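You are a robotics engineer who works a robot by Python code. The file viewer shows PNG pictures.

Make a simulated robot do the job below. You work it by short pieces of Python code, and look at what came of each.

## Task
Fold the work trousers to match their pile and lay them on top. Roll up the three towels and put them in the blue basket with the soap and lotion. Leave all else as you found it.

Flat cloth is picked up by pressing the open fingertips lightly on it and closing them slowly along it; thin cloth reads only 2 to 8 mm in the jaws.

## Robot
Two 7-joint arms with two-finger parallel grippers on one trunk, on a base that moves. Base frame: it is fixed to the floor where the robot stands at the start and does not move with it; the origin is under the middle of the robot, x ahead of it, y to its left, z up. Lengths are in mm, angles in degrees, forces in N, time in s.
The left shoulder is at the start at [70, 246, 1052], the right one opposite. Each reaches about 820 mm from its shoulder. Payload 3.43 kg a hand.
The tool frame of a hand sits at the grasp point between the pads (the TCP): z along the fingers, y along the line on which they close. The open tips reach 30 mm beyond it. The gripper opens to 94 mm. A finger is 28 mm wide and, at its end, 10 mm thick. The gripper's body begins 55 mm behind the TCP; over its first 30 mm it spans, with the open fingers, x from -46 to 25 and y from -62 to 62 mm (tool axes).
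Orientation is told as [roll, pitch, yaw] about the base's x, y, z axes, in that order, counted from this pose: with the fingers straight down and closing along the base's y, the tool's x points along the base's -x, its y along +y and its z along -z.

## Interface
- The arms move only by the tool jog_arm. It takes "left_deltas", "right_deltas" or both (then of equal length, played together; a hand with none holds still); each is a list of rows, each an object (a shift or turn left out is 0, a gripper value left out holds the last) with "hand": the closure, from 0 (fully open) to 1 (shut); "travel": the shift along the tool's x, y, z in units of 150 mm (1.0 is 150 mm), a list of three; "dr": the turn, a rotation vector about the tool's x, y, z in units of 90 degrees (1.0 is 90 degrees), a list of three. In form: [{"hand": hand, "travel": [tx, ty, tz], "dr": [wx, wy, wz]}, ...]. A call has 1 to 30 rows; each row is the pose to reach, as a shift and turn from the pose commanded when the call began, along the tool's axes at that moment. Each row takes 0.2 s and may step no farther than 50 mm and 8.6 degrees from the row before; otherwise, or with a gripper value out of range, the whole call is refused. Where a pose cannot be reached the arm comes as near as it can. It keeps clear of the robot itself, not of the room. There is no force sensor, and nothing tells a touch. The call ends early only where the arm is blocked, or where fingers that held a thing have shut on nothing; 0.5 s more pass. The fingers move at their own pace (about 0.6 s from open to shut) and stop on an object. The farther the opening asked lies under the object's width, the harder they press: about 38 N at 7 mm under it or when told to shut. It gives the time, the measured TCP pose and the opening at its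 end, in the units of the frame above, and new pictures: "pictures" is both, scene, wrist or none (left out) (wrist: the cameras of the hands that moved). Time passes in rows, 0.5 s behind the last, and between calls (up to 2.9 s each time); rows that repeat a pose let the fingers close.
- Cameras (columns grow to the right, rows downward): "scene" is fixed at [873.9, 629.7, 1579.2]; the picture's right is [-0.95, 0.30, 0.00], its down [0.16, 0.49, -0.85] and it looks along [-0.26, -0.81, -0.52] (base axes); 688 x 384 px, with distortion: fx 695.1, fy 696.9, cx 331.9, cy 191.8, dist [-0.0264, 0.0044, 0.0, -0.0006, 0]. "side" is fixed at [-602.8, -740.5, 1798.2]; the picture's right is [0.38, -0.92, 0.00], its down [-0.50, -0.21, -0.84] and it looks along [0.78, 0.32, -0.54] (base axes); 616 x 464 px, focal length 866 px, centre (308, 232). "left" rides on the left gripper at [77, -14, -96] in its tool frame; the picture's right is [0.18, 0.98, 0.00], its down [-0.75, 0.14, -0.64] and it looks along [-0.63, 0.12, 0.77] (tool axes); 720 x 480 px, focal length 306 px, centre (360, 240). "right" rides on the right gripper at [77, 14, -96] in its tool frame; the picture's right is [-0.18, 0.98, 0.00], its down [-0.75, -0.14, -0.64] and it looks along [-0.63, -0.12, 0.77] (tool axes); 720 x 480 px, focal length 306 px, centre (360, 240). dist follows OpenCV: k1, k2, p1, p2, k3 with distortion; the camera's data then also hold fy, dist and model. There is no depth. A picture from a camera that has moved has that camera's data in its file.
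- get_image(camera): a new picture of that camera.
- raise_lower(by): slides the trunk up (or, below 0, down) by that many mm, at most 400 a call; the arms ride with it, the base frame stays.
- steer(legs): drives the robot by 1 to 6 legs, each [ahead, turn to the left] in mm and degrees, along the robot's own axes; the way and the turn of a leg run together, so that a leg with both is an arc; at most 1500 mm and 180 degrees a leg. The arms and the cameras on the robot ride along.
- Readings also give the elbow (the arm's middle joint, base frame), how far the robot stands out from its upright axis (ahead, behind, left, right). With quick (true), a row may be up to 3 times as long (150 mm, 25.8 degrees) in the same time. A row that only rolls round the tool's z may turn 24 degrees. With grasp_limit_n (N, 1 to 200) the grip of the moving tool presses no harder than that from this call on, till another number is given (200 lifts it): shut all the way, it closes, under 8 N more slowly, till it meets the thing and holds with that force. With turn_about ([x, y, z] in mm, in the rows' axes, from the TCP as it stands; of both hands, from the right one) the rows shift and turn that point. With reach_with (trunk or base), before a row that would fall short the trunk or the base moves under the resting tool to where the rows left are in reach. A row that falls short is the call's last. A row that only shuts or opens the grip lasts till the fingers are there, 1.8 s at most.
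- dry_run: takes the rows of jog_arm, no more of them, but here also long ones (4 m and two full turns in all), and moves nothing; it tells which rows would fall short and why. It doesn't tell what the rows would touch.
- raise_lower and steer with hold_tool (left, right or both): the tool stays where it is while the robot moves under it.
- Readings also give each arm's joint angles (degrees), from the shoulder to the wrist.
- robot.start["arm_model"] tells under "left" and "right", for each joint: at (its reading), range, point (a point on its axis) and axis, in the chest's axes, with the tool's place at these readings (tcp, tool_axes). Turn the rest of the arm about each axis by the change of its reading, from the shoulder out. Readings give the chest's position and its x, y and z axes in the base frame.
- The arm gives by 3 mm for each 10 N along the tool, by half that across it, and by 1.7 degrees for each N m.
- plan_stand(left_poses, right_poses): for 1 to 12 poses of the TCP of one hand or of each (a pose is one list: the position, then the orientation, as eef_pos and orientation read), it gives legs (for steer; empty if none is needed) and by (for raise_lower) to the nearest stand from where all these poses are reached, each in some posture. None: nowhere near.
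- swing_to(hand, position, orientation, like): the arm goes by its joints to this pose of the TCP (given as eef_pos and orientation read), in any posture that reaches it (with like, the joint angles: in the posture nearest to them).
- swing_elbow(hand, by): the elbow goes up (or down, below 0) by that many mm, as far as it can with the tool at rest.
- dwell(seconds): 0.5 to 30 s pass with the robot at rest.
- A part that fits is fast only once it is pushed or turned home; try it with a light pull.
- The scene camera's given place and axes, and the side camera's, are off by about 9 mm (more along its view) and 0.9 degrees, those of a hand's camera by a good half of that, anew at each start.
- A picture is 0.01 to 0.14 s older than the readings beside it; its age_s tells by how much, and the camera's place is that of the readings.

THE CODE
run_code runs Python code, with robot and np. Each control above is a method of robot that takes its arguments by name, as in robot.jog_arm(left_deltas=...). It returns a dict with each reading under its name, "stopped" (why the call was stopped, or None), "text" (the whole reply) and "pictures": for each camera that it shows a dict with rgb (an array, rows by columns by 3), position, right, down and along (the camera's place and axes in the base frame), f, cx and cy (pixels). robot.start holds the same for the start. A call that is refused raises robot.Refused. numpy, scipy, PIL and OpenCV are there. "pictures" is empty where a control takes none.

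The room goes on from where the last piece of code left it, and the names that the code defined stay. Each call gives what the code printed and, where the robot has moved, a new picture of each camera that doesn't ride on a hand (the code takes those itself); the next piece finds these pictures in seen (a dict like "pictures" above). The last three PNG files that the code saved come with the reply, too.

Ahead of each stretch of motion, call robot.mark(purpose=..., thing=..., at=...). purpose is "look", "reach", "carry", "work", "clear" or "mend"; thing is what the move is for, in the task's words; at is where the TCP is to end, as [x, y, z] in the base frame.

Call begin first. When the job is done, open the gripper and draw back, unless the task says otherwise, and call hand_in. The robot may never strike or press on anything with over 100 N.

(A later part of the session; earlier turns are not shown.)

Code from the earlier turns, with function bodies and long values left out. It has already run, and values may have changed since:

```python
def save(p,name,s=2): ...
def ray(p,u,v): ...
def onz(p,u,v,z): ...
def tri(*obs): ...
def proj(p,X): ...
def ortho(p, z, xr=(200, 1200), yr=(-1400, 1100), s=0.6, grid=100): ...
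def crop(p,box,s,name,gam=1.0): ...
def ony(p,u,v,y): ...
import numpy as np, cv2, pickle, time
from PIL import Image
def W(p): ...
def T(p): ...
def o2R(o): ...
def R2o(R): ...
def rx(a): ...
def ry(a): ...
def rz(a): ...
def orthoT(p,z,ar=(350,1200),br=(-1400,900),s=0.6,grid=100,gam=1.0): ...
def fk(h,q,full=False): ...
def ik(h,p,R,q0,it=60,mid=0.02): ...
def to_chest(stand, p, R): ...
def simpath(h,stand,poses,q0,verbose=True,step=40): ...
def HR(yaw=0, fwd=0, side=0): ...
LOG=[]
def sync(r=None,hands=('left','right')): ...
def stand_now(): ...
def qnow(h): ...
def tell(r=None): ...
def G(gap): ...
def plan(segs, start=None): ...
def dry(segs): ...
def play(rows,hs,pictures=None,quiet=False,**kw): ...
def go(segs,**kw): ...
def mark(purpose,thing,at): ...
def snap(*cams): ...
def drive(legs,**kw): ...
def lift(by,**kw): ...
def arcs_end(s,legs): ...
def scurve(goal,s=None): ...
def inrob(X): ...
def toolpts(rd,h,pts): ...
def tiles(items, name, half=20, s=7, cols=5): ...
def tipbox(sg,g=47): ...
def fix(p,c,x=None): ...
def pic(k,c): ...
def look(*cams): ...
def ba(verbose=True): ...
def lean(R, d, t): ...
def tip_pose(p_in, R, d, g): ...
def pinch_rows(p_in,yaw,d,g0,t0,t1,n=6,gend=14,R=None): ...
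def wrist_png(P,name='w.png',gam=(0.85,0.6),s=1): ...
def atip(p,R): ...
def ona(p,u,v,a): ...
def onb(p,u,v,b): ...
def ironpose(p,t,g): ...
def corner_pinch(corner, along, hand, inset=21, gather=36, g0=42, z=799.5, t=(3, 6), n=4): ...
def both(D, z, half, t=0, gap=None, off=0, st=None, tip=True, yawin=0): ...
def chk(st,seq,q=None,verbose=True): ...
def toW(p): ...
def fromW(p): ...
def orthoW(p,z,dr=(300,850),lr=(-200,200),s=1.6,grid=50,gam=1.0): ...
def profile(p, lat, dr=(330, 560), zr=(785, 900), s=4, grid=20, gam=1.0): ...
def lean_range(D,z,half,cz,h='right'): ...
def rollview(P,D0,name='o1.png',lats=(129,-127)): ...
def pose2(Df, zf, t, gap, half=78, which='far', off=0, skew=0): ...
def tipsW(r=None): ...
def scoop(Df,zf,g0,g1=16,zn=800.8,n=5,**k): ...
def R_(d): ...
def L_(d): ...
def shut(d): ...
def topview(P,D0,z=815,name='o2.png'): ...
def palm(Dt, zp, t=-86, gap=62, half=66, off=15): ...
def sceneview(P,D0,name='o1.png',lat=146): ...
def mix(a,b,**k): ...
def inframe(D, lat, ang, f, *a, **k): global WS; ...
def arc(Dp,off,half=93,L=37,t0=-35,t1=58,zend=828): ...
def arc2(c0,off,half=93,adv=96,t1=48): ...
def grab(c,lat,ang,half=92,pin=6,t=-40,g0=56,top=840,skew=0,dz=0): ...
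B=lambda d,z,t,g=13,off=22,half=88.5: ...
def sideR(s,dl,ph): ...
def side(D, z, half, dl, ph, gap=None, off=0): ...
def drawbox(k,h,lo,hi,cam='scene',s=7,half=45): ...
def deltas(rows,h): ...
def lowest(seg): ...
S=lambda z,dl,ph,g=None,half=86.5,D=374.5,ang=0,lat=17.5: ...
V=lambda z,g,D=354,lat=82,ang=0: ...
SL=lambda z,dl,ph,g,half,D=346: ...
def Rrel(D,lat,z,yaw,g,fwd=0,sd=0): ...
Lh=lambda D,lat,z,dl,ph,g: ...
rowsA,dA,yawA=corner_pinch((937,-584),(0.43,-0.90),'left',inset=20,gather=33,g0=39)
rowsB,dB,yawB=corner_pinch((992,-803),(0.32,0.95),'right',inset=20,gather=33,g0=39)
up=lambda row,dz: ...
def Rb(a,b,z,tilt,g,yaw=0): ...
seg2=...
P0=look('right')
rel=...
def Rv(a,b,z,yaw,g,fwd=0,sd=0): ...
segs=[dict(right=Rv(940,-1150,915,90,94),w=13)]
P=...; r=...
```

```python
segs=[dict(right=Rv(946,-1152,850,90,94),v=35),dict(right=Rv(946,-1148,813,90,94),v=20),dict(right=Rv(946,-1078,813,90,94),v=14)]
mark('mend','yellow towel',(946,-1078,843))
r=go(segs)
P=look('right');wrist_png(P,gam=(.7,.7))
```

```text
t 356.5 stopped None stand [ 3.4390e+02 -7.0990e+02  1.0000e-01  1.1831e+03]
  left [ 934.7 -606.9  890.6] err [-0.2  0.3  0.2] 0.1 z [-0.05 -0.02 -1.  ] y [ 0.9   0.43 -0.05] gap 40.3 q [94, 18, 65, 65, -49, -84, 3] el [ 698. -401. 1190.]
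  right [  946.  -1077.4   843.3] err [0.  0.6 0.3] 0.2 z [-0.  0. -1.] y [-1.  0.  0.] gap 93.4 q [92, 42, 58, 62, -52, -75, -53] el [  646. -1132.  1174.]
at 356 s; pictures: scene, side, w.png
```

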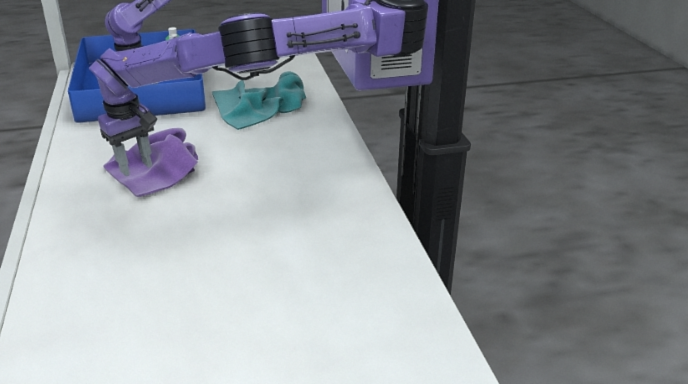

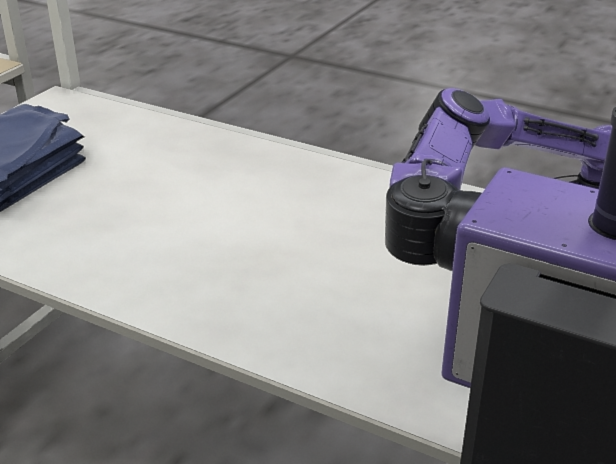

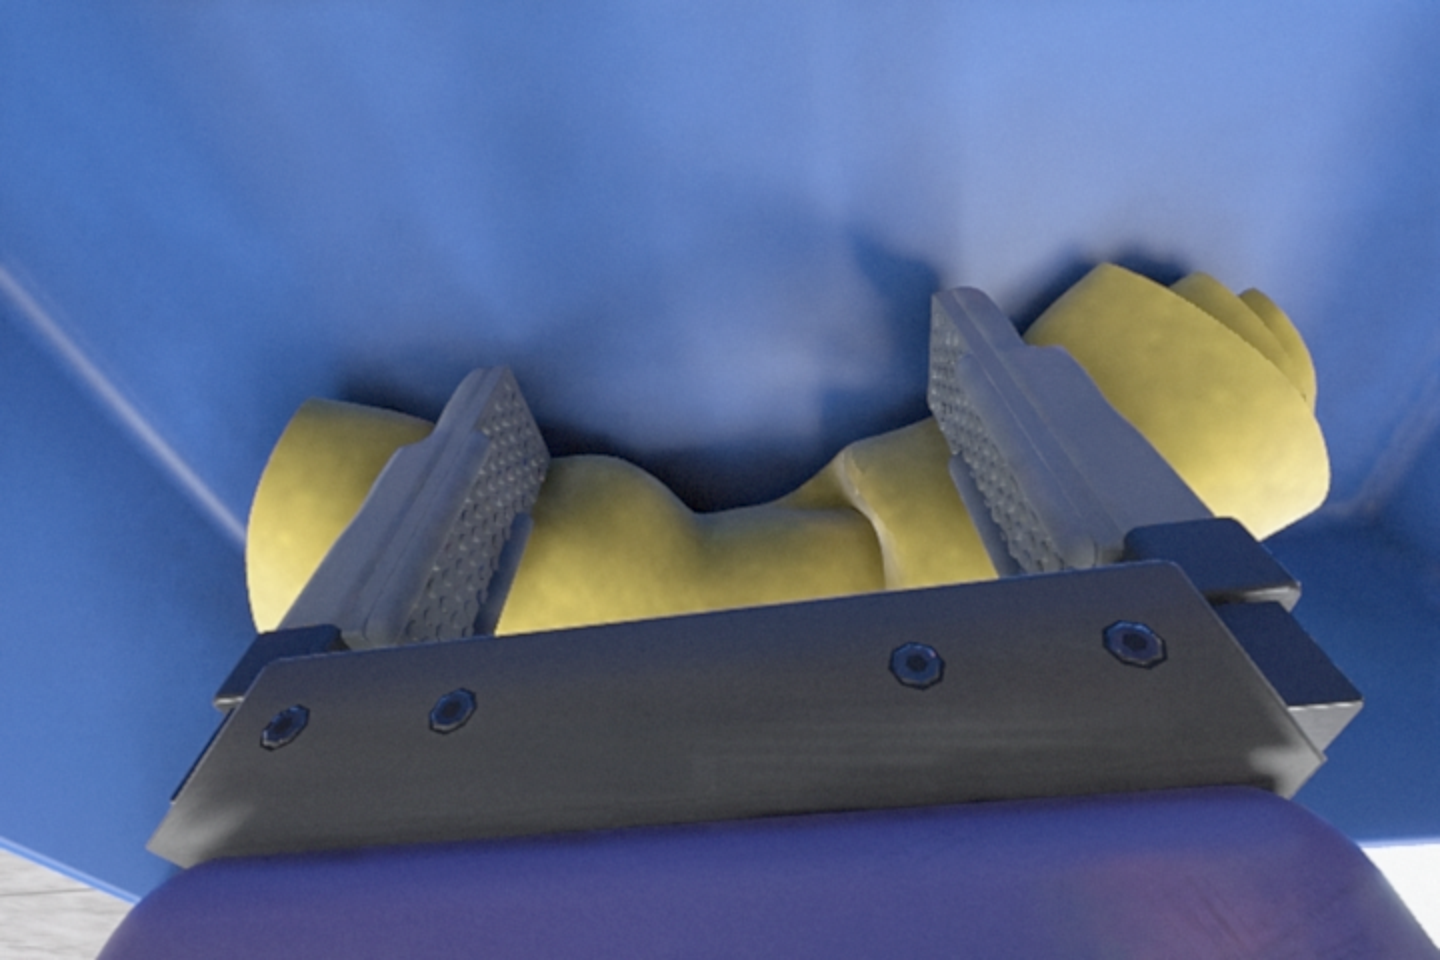

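```python
Image.fromarray(orthoT(P['right'],826,ar=(740,1130),br=(-1180,-960),s=2.4,grid=20,gam=.7)).save('o1.png')
crop(P['scene'],(60,10,240,140),6,'o2.png')
p0=pic(-3,'scene') if 'scene' in LOG[-3][1] else None
Ps=look('scene')
Image.fromarray(np.hstack([np.array(Image.fromarray(x['rgb']).crop((60,20,220,130)).resize((960,660),Image.BICUBIC)) for x in (pic([k for k in range(len(LOG)) if 'scene' in LOG[k][1] and LOG[k][0]['clock']<338][-1],'scene'),Ps['scene'])])).save('o2.png')
```

```text
Traceback (most recent call last):
  File "code127", line 2, in <module>
    crop(P['scene'],(60,10,240,140),6,'o2.png')
         ~^^^^^^^^^
KeyError: 'scene'
at 356 s; pictures: o1.png
```

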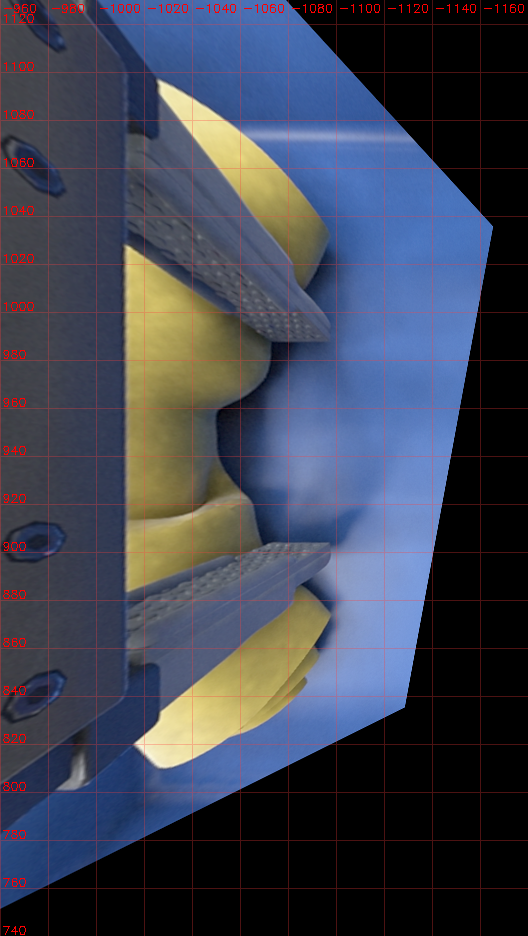

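```python
Ps=look('scene')
k0=[k for k in range(len(LOG)) if 'scene' in LOG[k][1] and LOG[k][0]['clock']<338][-1]
Image.fromarray(np.hstack([np.array(Image.fromarray(x['rgb']).crop((60,20,220,130)).resize((960,660),Image.BICUBIC)) for x in (pic(k0,'scene'),Ps['scene'])])).save('o2.png')
# the wall's foot and rim as seen from the right camera before the push
Pk=pic([k for k in range(len(LOG)) if 'right' in LOG[k][1] and abs(LOG[k][0]['clock']-354.1)<.3][-1],'right')
for px,z in(((450,253),804),((280,272),804),((635,268),889),((155,283),889),((565,205),804),((208,218),804)): print(px,z,T(onz(Pk,*px,z)).round(0))
```

```text
(450, 253) 804 [ 876. -997.  804.]
(280, 272) 804 [ 1058. -1000.   804.]
(635, 268) 889 [  770. -1043.   889.]
(155, 283) 889 [ 1104. -1086.   889.]
(565, 205) 804 [  774. -1038.   804.]
(208, 218) 804 [ 1100. -1082.   804.]
at 356 s; pictures: o2.png
```

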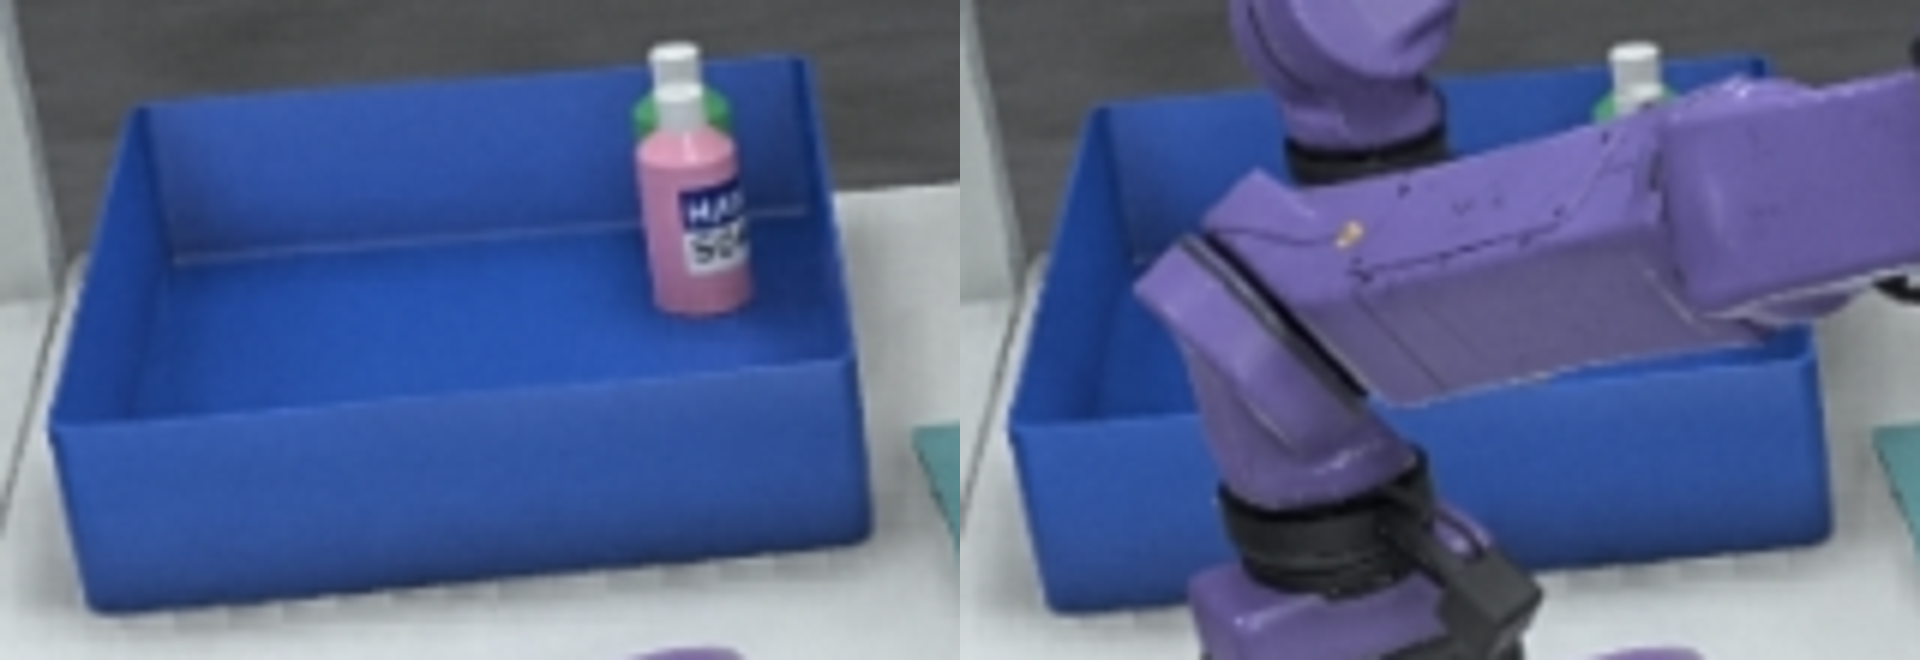

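```python
segs=[dict(right=Rv(946,-1092,830,90,94),v=20),dict(right=Rv(946,-1090,880,90,80),v=28),dict(right=Rv(946,-1060,905,90,40),v=28)]
mark('mend','yellow towel',(946,-1060,935))
r=go(segs)
P=look('right');wrist_png(P,gam=(.7,.7))
Image.fromarray(orthoT(P['right'],830,ar=(740,1130),br=(-1180,-960),s=2.4,grid=20,gam=.7)).save('o1.png')
```

```text
t 358.2 stopped None stand [ 3.4370e+02 -7.1020e+02  1.0000e-01  1.1829e+03]
  left [ 934.5 -607.1  890.7] err [-0.4  0.1  0.3] 0.1 z [-0.05 -0.02 -1.  ] y [ 0.9   0.43 -0.05] gap 40.3 q [94, 18, 65, 66, -49, -84, 3] el [ 698. -401. 1189.]
  right [  945.8 -1059.7   935.4] err [-0.2  0.3  0.4] 0.3 z [-0.   -0.01 -1.  ] y [-1.  0.  0.] gap 39.8 q [103, 45, 58, 70, -48, -86, -44] el [  634. -1143.  1219.]
at 358 s; pictures: scene, side, w.png, o1.png
```

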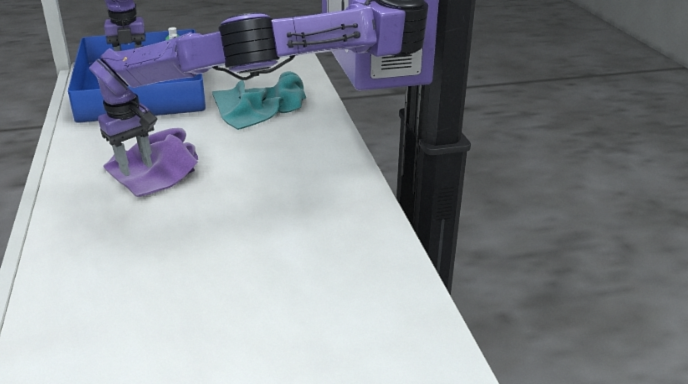

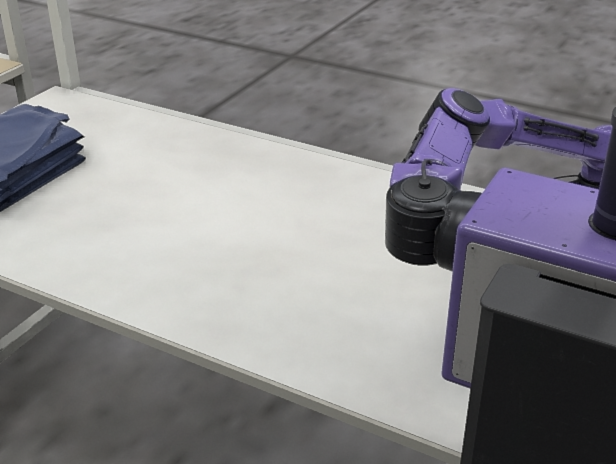

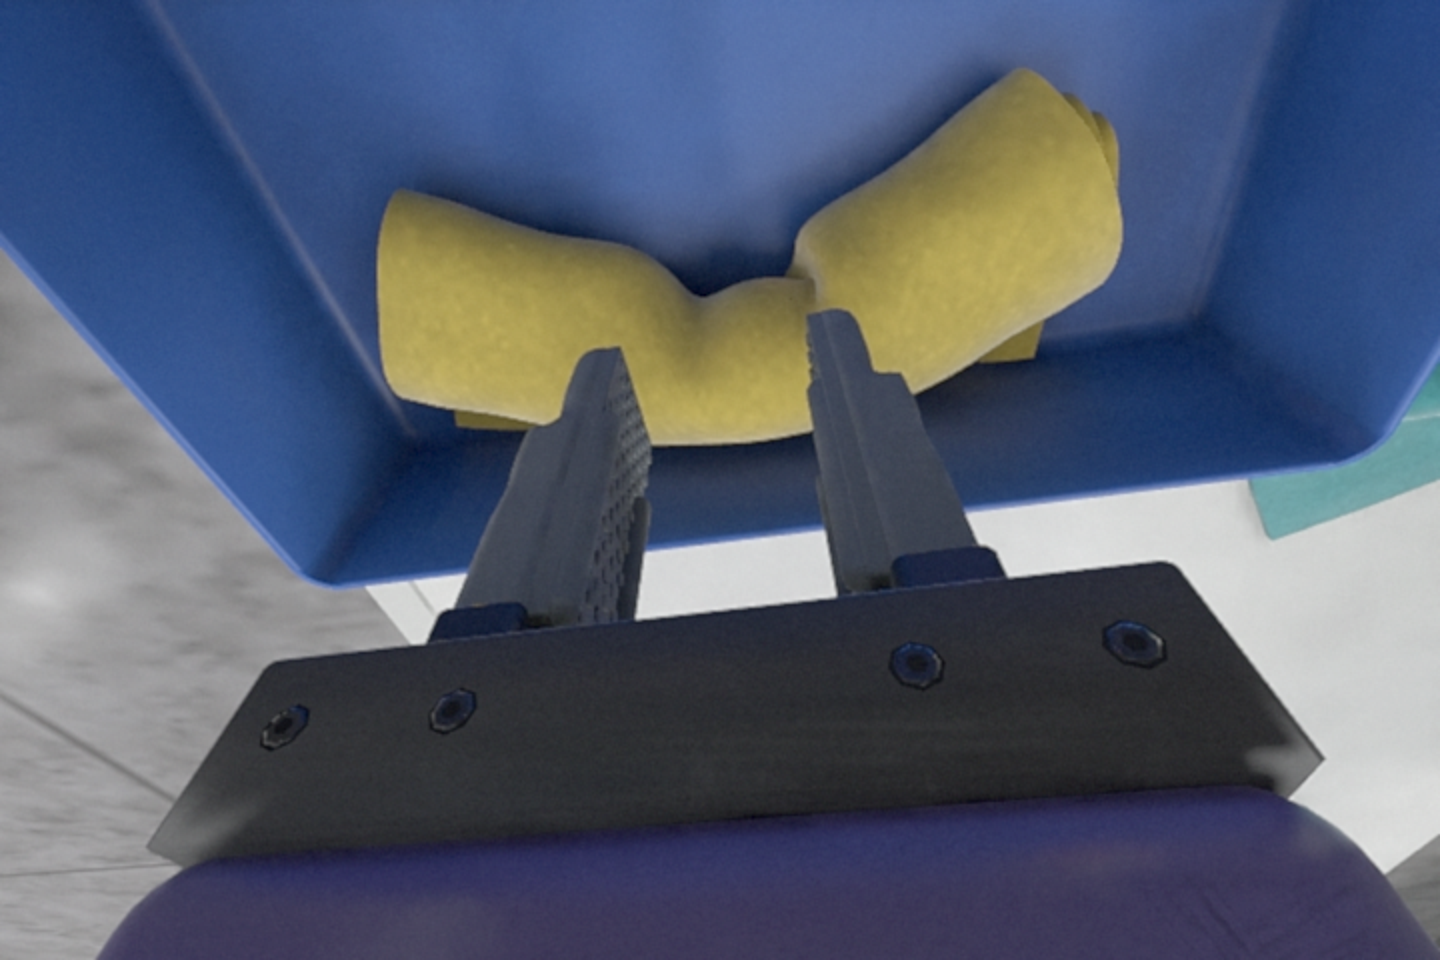

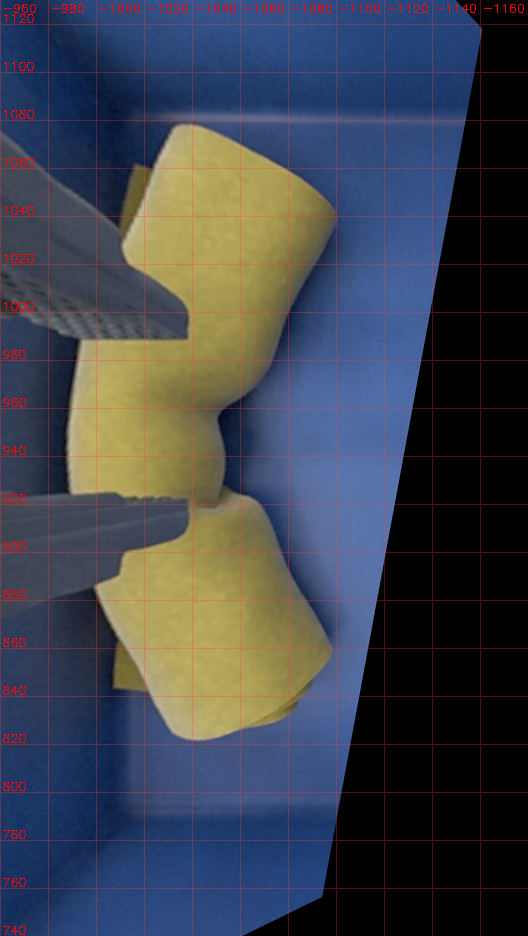

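```python
segs=[dict(right=Rv(942,-1030,880,90,22),v=25),dict(right=Rv(942,-1030,830,90,22),v=12)]
mark('mend','yellow towel',(942,-1030,860))
r=go(segs)
P=look('right');wrist_png(P,gam=(.7,.7))
Image.fromarray(orthoT(P['right'],826,ar=(740,1130),br=(-1180,-960),s=2.4,grid=20,gam=.7)).save('o1.png')
```

```text
t 360.2 stopped None stand [ 3.4340e+02 -7.0970e+02  1.0000e-01  1.1823e+03]
  left [ 934.2 -606.8  890.8] err [-0.6  0.4  0.4] 0.2 z [-0.05 -0.02 -1.  ] y [ 0.9   0.43 -0.05] gap 40.3 q [94, 18, 65, 66, -49, -84, 3] el [ 698. -401. 1189.]
  right [  942.1 -1029.3   862.2] err [0.1 0.7 2.2] 0.4 z [ 0.   -0.01 -1.  ] y [-1.  0. -0.] gap 22.1 q [95, 41, 58, 69, -53, -76, -45] el [  651. -1125.  1188.]
at 360 s; pictures: scene, side, w.png, o1.png
```

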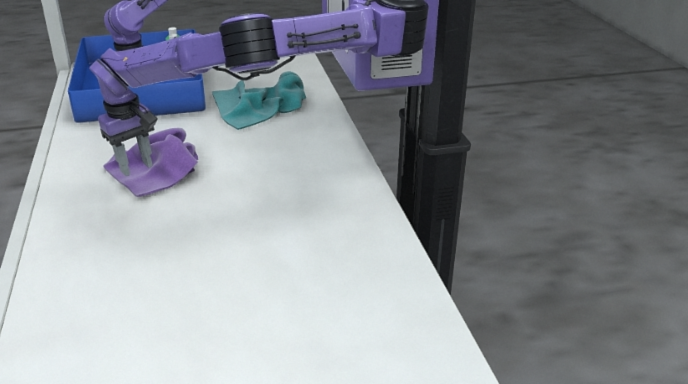

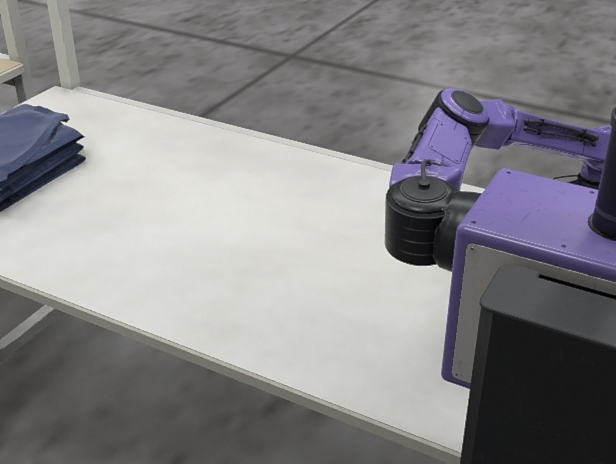

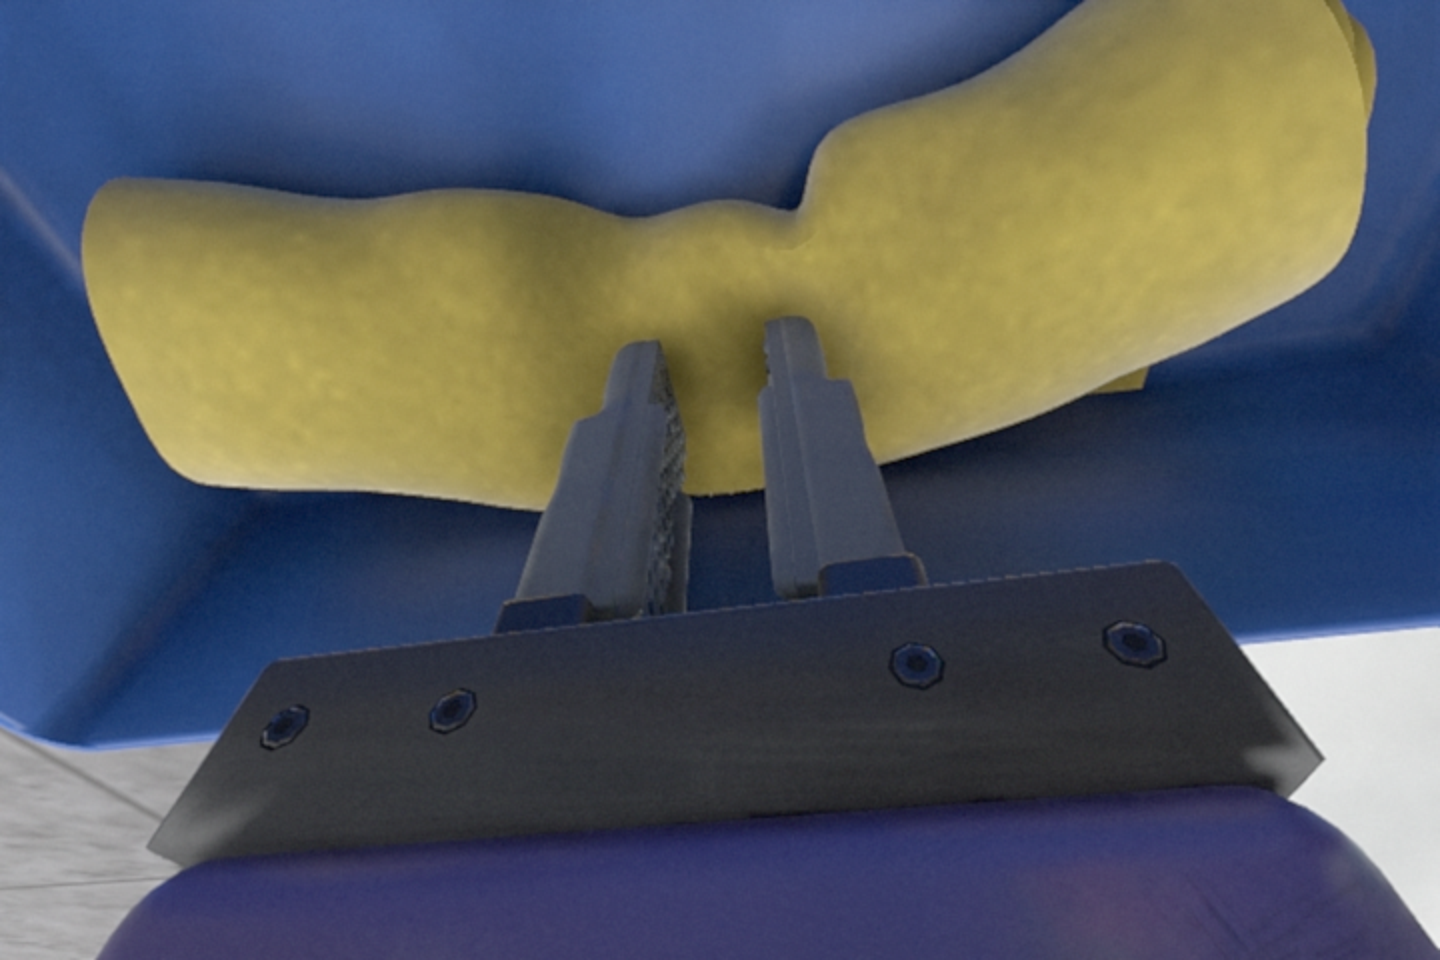

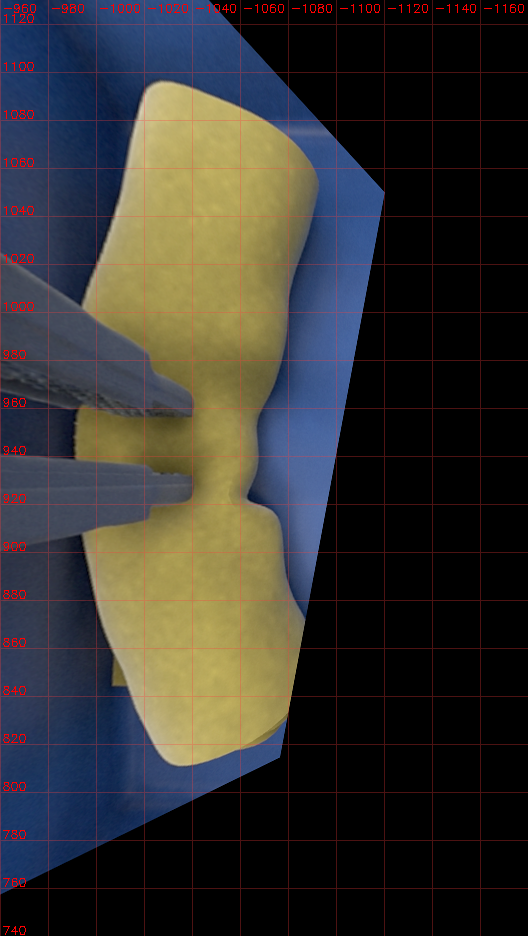

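```python
segs=[dict(right=Rv(942,-1058,831,90,22),v=8)]
mark('mend','yellow towel',(942,-1058,861))
r=go(segs)
P0=look('right')
mark('clear','yellow towel',(942,-1058,940))
r=go([dict(right=Rv(942,-1058,860,90,22),v=15),dict(right=Rv(946,-1056,912,88,39),v=28)])
P=look('right');wrist_png({'left':P0['right'],'right':P['right']},gam=(.7,.7))
Image.fromarray(orthoT(P['right'],830,ar=(740,1130),br=(-1180,-960),s=2.4,grid=20,gam=.7)).save('o1.png')
```

```text
t 361.7 stopped None stand [ 3.4340e+02 -7.0980e+02  1.0000e-01  1.1823e+03]
  left [ 934.2 -606.8  890.8] err [-0.6  0.4  0.4] 0.2 z [-0.05 -0.02 -1.  ] y [ 0.9   0.43 -0.05] gap 40.3 q [94, 18, 65, 66, -49, -84, 3] el [ 698. -401. 1189.]
  right [  941.9 -1056.8   862.1] err [-0.1  1.2  1.1] 0.1 z [ 0.  0. -1.] y [-1. -0. -0.] gap 22.1 q [95, 43, 57, 67, -53, -76, -49] el [  644. -1134.  1187.]
t 363.2 stopped None stand [ 3.4400e+02 -7.0990e+02  1.0000e-01  1.1839e+03]
  left [ 934.6 -607.   890.4] err [-0.3  0.2 -0. ] 0.2 z [-0.05 -0.02 -1.  ] y [ 0.9   0.43 -0.05] gap 40.3 q [94, 18, 65, 65, -49, -84, 3] el [ 698. -401. 1190.]
  right [  945.8 -1056.2   942.1] err [-0.2 -0.2  0.1] 0.2 z [ 0. -0. -1.] y [-1.    0.03 -0.  ] gap 39.0 q [104, 45, 58, 71, -48, -86, -42] el [  633. -1143.  1222.]
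at 363 s; pictures: scene, side, w.png, o1.png
```

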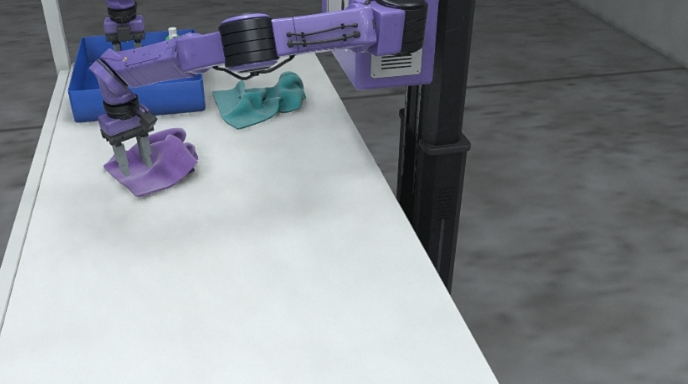

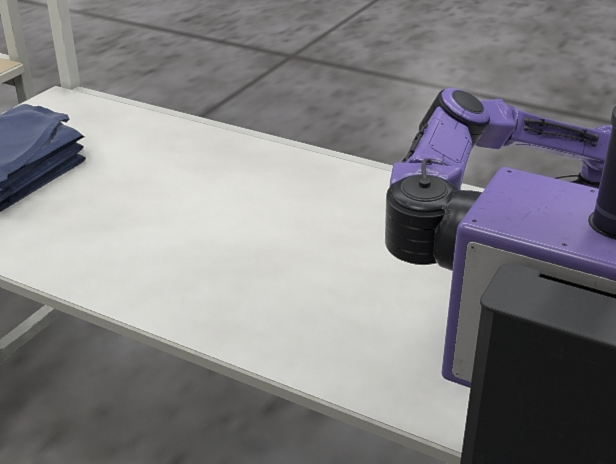

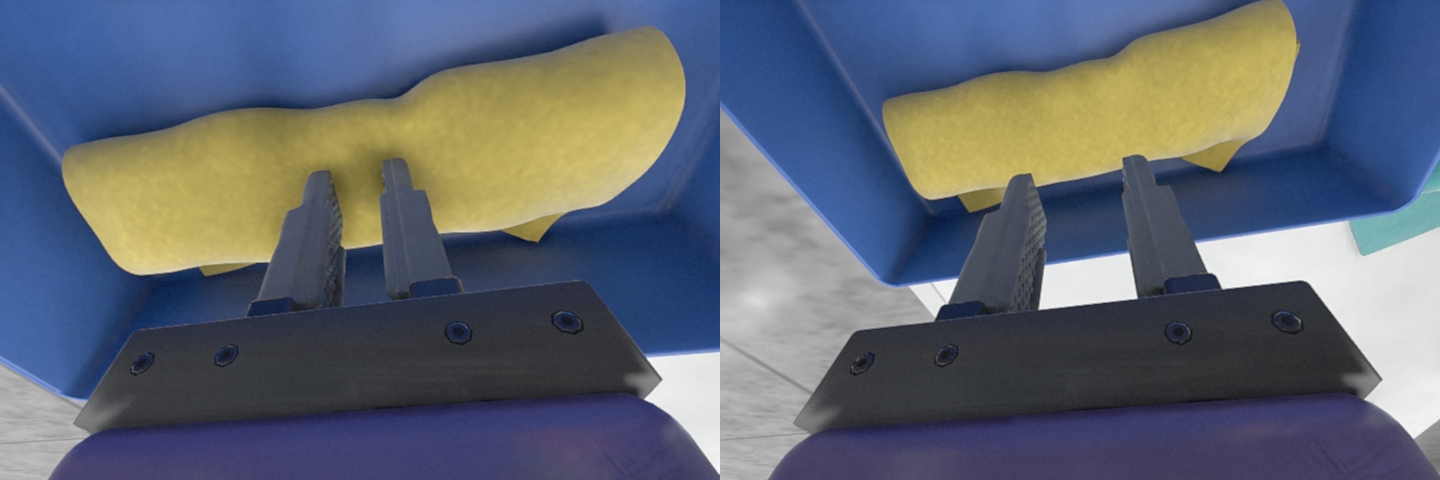

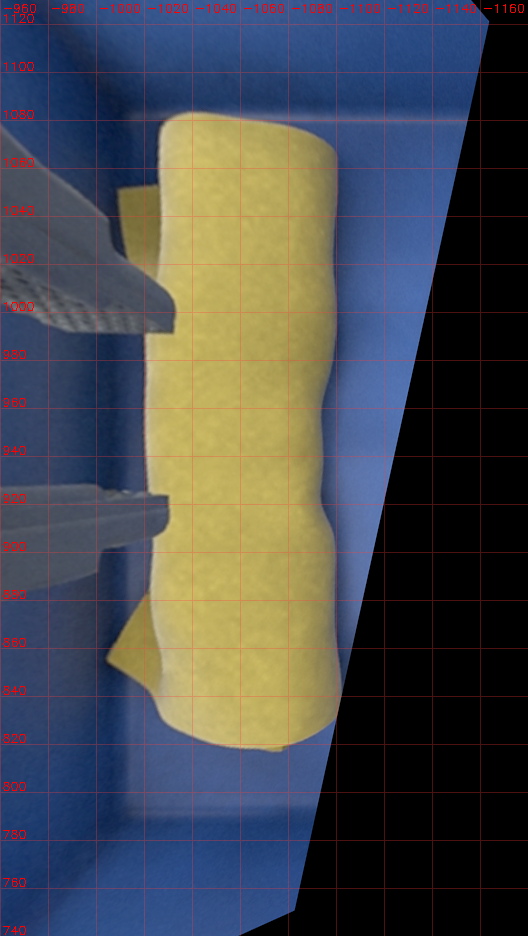

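```python
segs=[dict(right=Rv(958,-1000,930,84,39),v=40),dict(right=up(rowsB[0],112),v=45),dict(right=up(rowsB[0],66),v=30)]
r=dry(segs)
if 'every row' in r['text']:
    mark('reach','purple towel',rowsB[0][0])
    r=go(segs)
    P=look('scene','left','right');wrist_png(P,gam=(1.3,.8))
    def cview(p,c,rows,gam):
        a0,b0=c;im=orthoT(p,804,ar=(a0-80,a0+50),br=(b0-75,b0+75),s=5,grid=20,gam=gam)
        pr,R,g=rows[0]
        for s in(-1,1):
            pts=[pr+R@np.array([x,s*(g/2+y),30.]) for x,y in((-14,0),(14,0),(14,10),(-14,10))]
            cv2.polylines(im,[np.array([[(b0+75-q[1])*5,(a0+50-q[0])*5] for q in pts],np.int32)],True,(0,255,0),1)
        return im
    Image.fromarray(np.hstack([cview(P['left'],(937,-600),rowsA,1.3),cview(P['right'],(992,-790),rowsB,.8)])).save('o1.png')
```

```text
every row is in reach
t 365.8 stopped None stand [ 3.4380e+02 -7.1000e+02  1.0000e-01  1.1821e+03]
  left [ 934.6 -606.9  890.7] err [-0.3  0.3  0.3] 0.2 z [-0.05 -0.02 -1.  ] y [ 0.9   0.43 -0.05] gap 40.3 q [94, 18, 65, 66, -49, -84, 3] el [ 698. -401. 1189.]
  right [ 986.3 -780.   894.4] err [-0.7  0.3 -0. ] 0.2 z [-0.05  0.01 -1.  ] y [-0.95  0.32  0.05] gap 39.0 q [90, -2, 57, 33, -33, -90, -15] el [ 702. -923. 1168.]
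at 366 s; pictures: scene, side, w.png, o1.png
```

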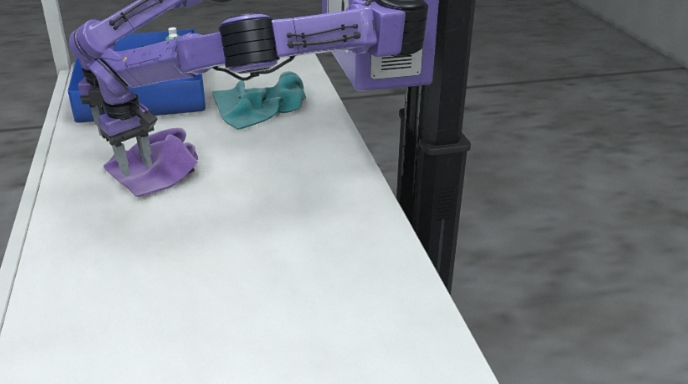

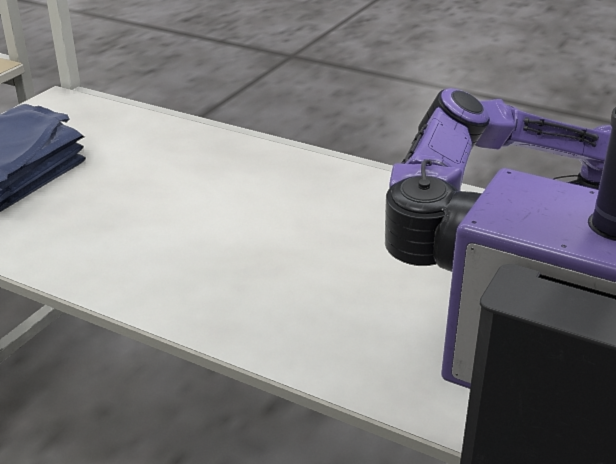

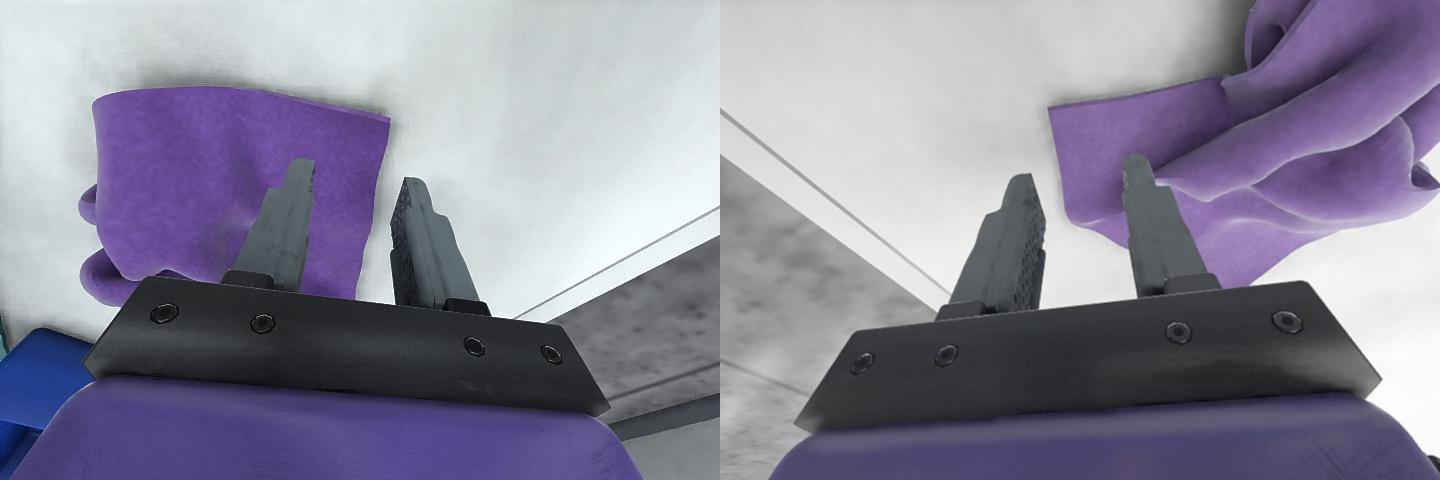

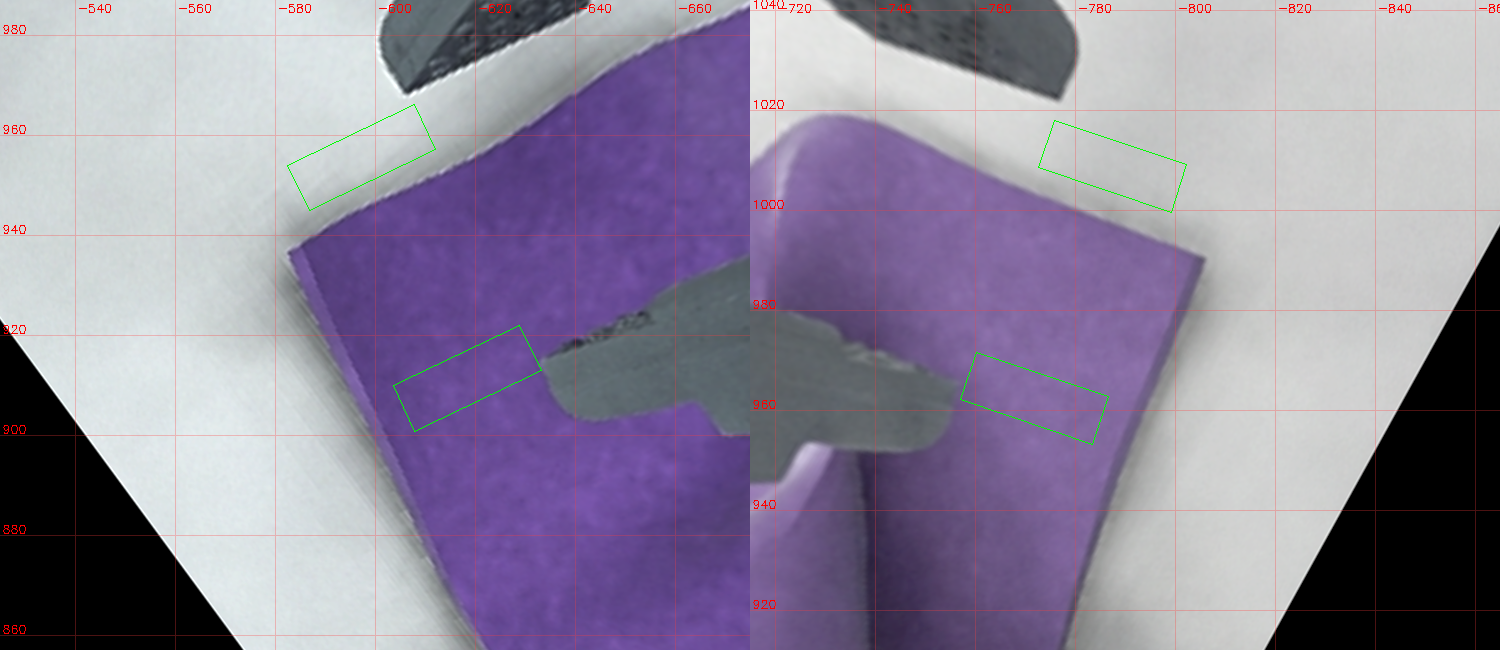

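```python
segs=[dict(left=up(rowsA[0],14),right=up(rowsB[0],14),v=26),dict(left=rowsA[0],right=rowsB[0],v=7)]+[dict(left=a_,right=b_) for a_,b_ in zip(rowsA[1:],rowsB[1:])]
r=dry(segs)
if 'every row' in r['text']:
    mark('reach','purple towel',rowsB[-1][0])
    r=go(segs)
    P=look('left','right');wrist_png(P,gam=(1.2,.8))
```

```text
every row is in reach
t 369.1 stopped None stand [ 3.4220e+02 -7.0970e+02  1.0000e-01  1.1831e+03]
  left [ 923.8 -612.1  832.8] err [0.7 0.7 4. ] 0.4 z [-0.09 -0.05 -0.99] y [ 0.9   0.43 -0.1 ] gap 6.6 q [86, 15, 65, 60, -51, -80, -1] el [ 698. -413. 1153.]
  right [ 974.5 -776.   832.2] err [-0.3  0.1  3.4] 0.4 z [-0.09  0.03 -1.  ] y [-0.94  0.31  0.1 ] gap 4.5 q [72, -11, 119, 10, -91, -99, -21] el [ 683. -873. 1109.]
at 369 s; pictures: scene, side, w.png
```

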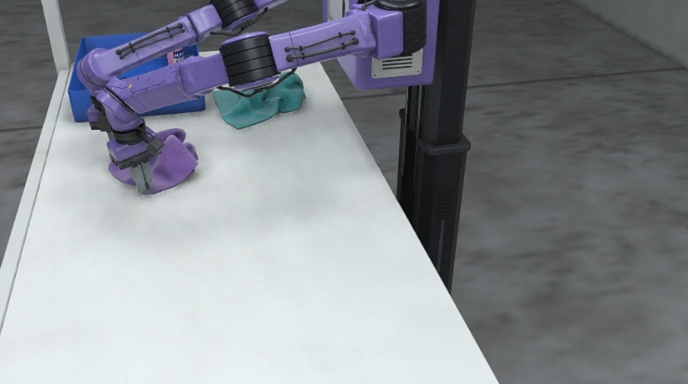

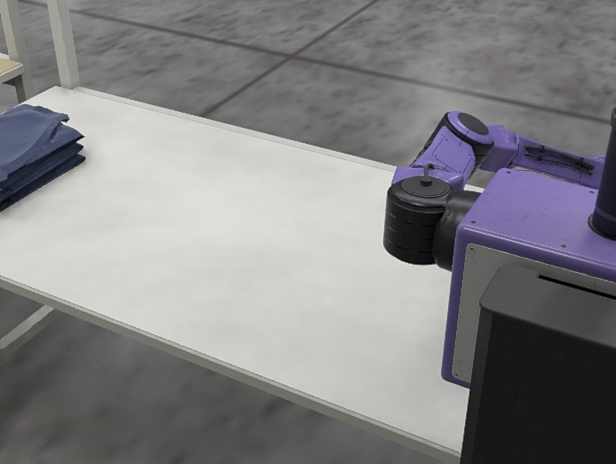

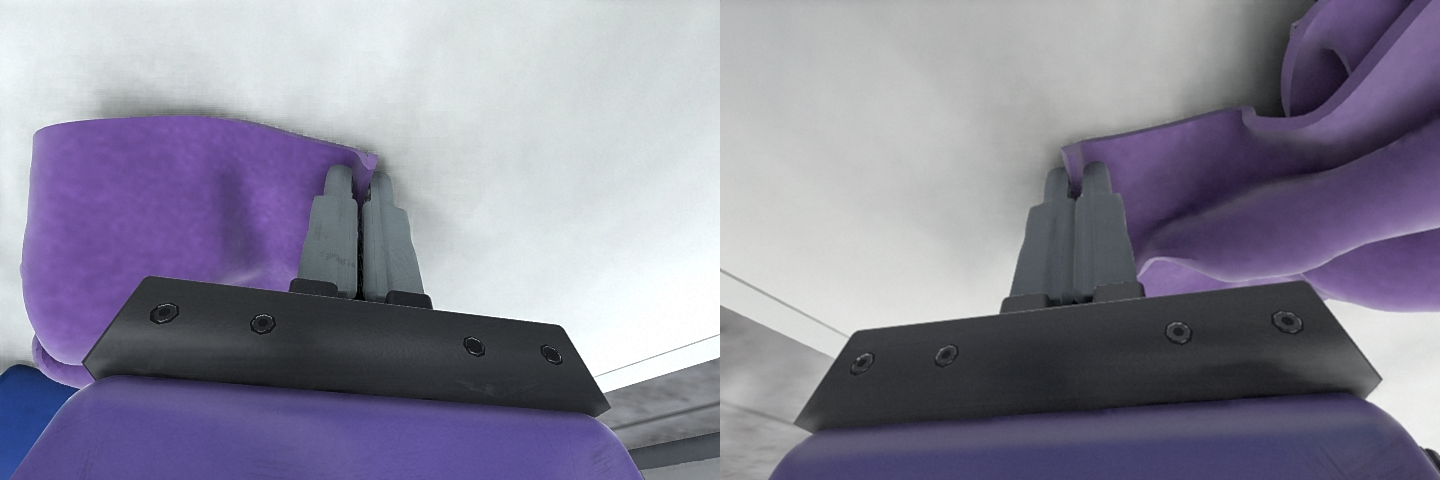

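```python
import os
tell()
P=look()
wrist_png(P,'w.png')
Image.fromarray(P['scene']['rgb']).resize((1376,768),Image.BICUBIC).save('s.png')
Image.fromarray(P['side']['rgb']).resize((1232,928),Image.BICUBIC).save('d.png')
print(len(os.listdir('/workdir/runs/start0')), sorted(os.listdir('/workdir/runs/start0'))[-8:])
```

```text
t 369.1 stopped None stand [ 3.4220e+02 -7.0970e+02  1.0000e-01  1.1831e+03]
  left [ 923.8 -612.1  832.8] err [0.7 0.7 4. ] 0.4 z [-0.09 -0.05 -0.99] y [ 0.9   0.43 -0.1 ] gap 6.6 q [86, 15, 65, 60, -51, -80, -1] el [ 698. -413. 1153.]
  right [ 974.5 -776.   832.2] err [-0.3  0.1  3.4] 0.4 z [-0.09  0.03 -1.  ] y [-0.94  0.31  0.1 ] gap 4.5 q [72, -11, 119, 10, -91, -99, -21] el [ 683. -873. 1109.]
23 ['printed.txt', 'r.png', 's.png', 'scene.png', 'side.png', 't1.png', 't2.png', 'w.png']
at 369 s; pictures: w.png, s.png, d.png
```

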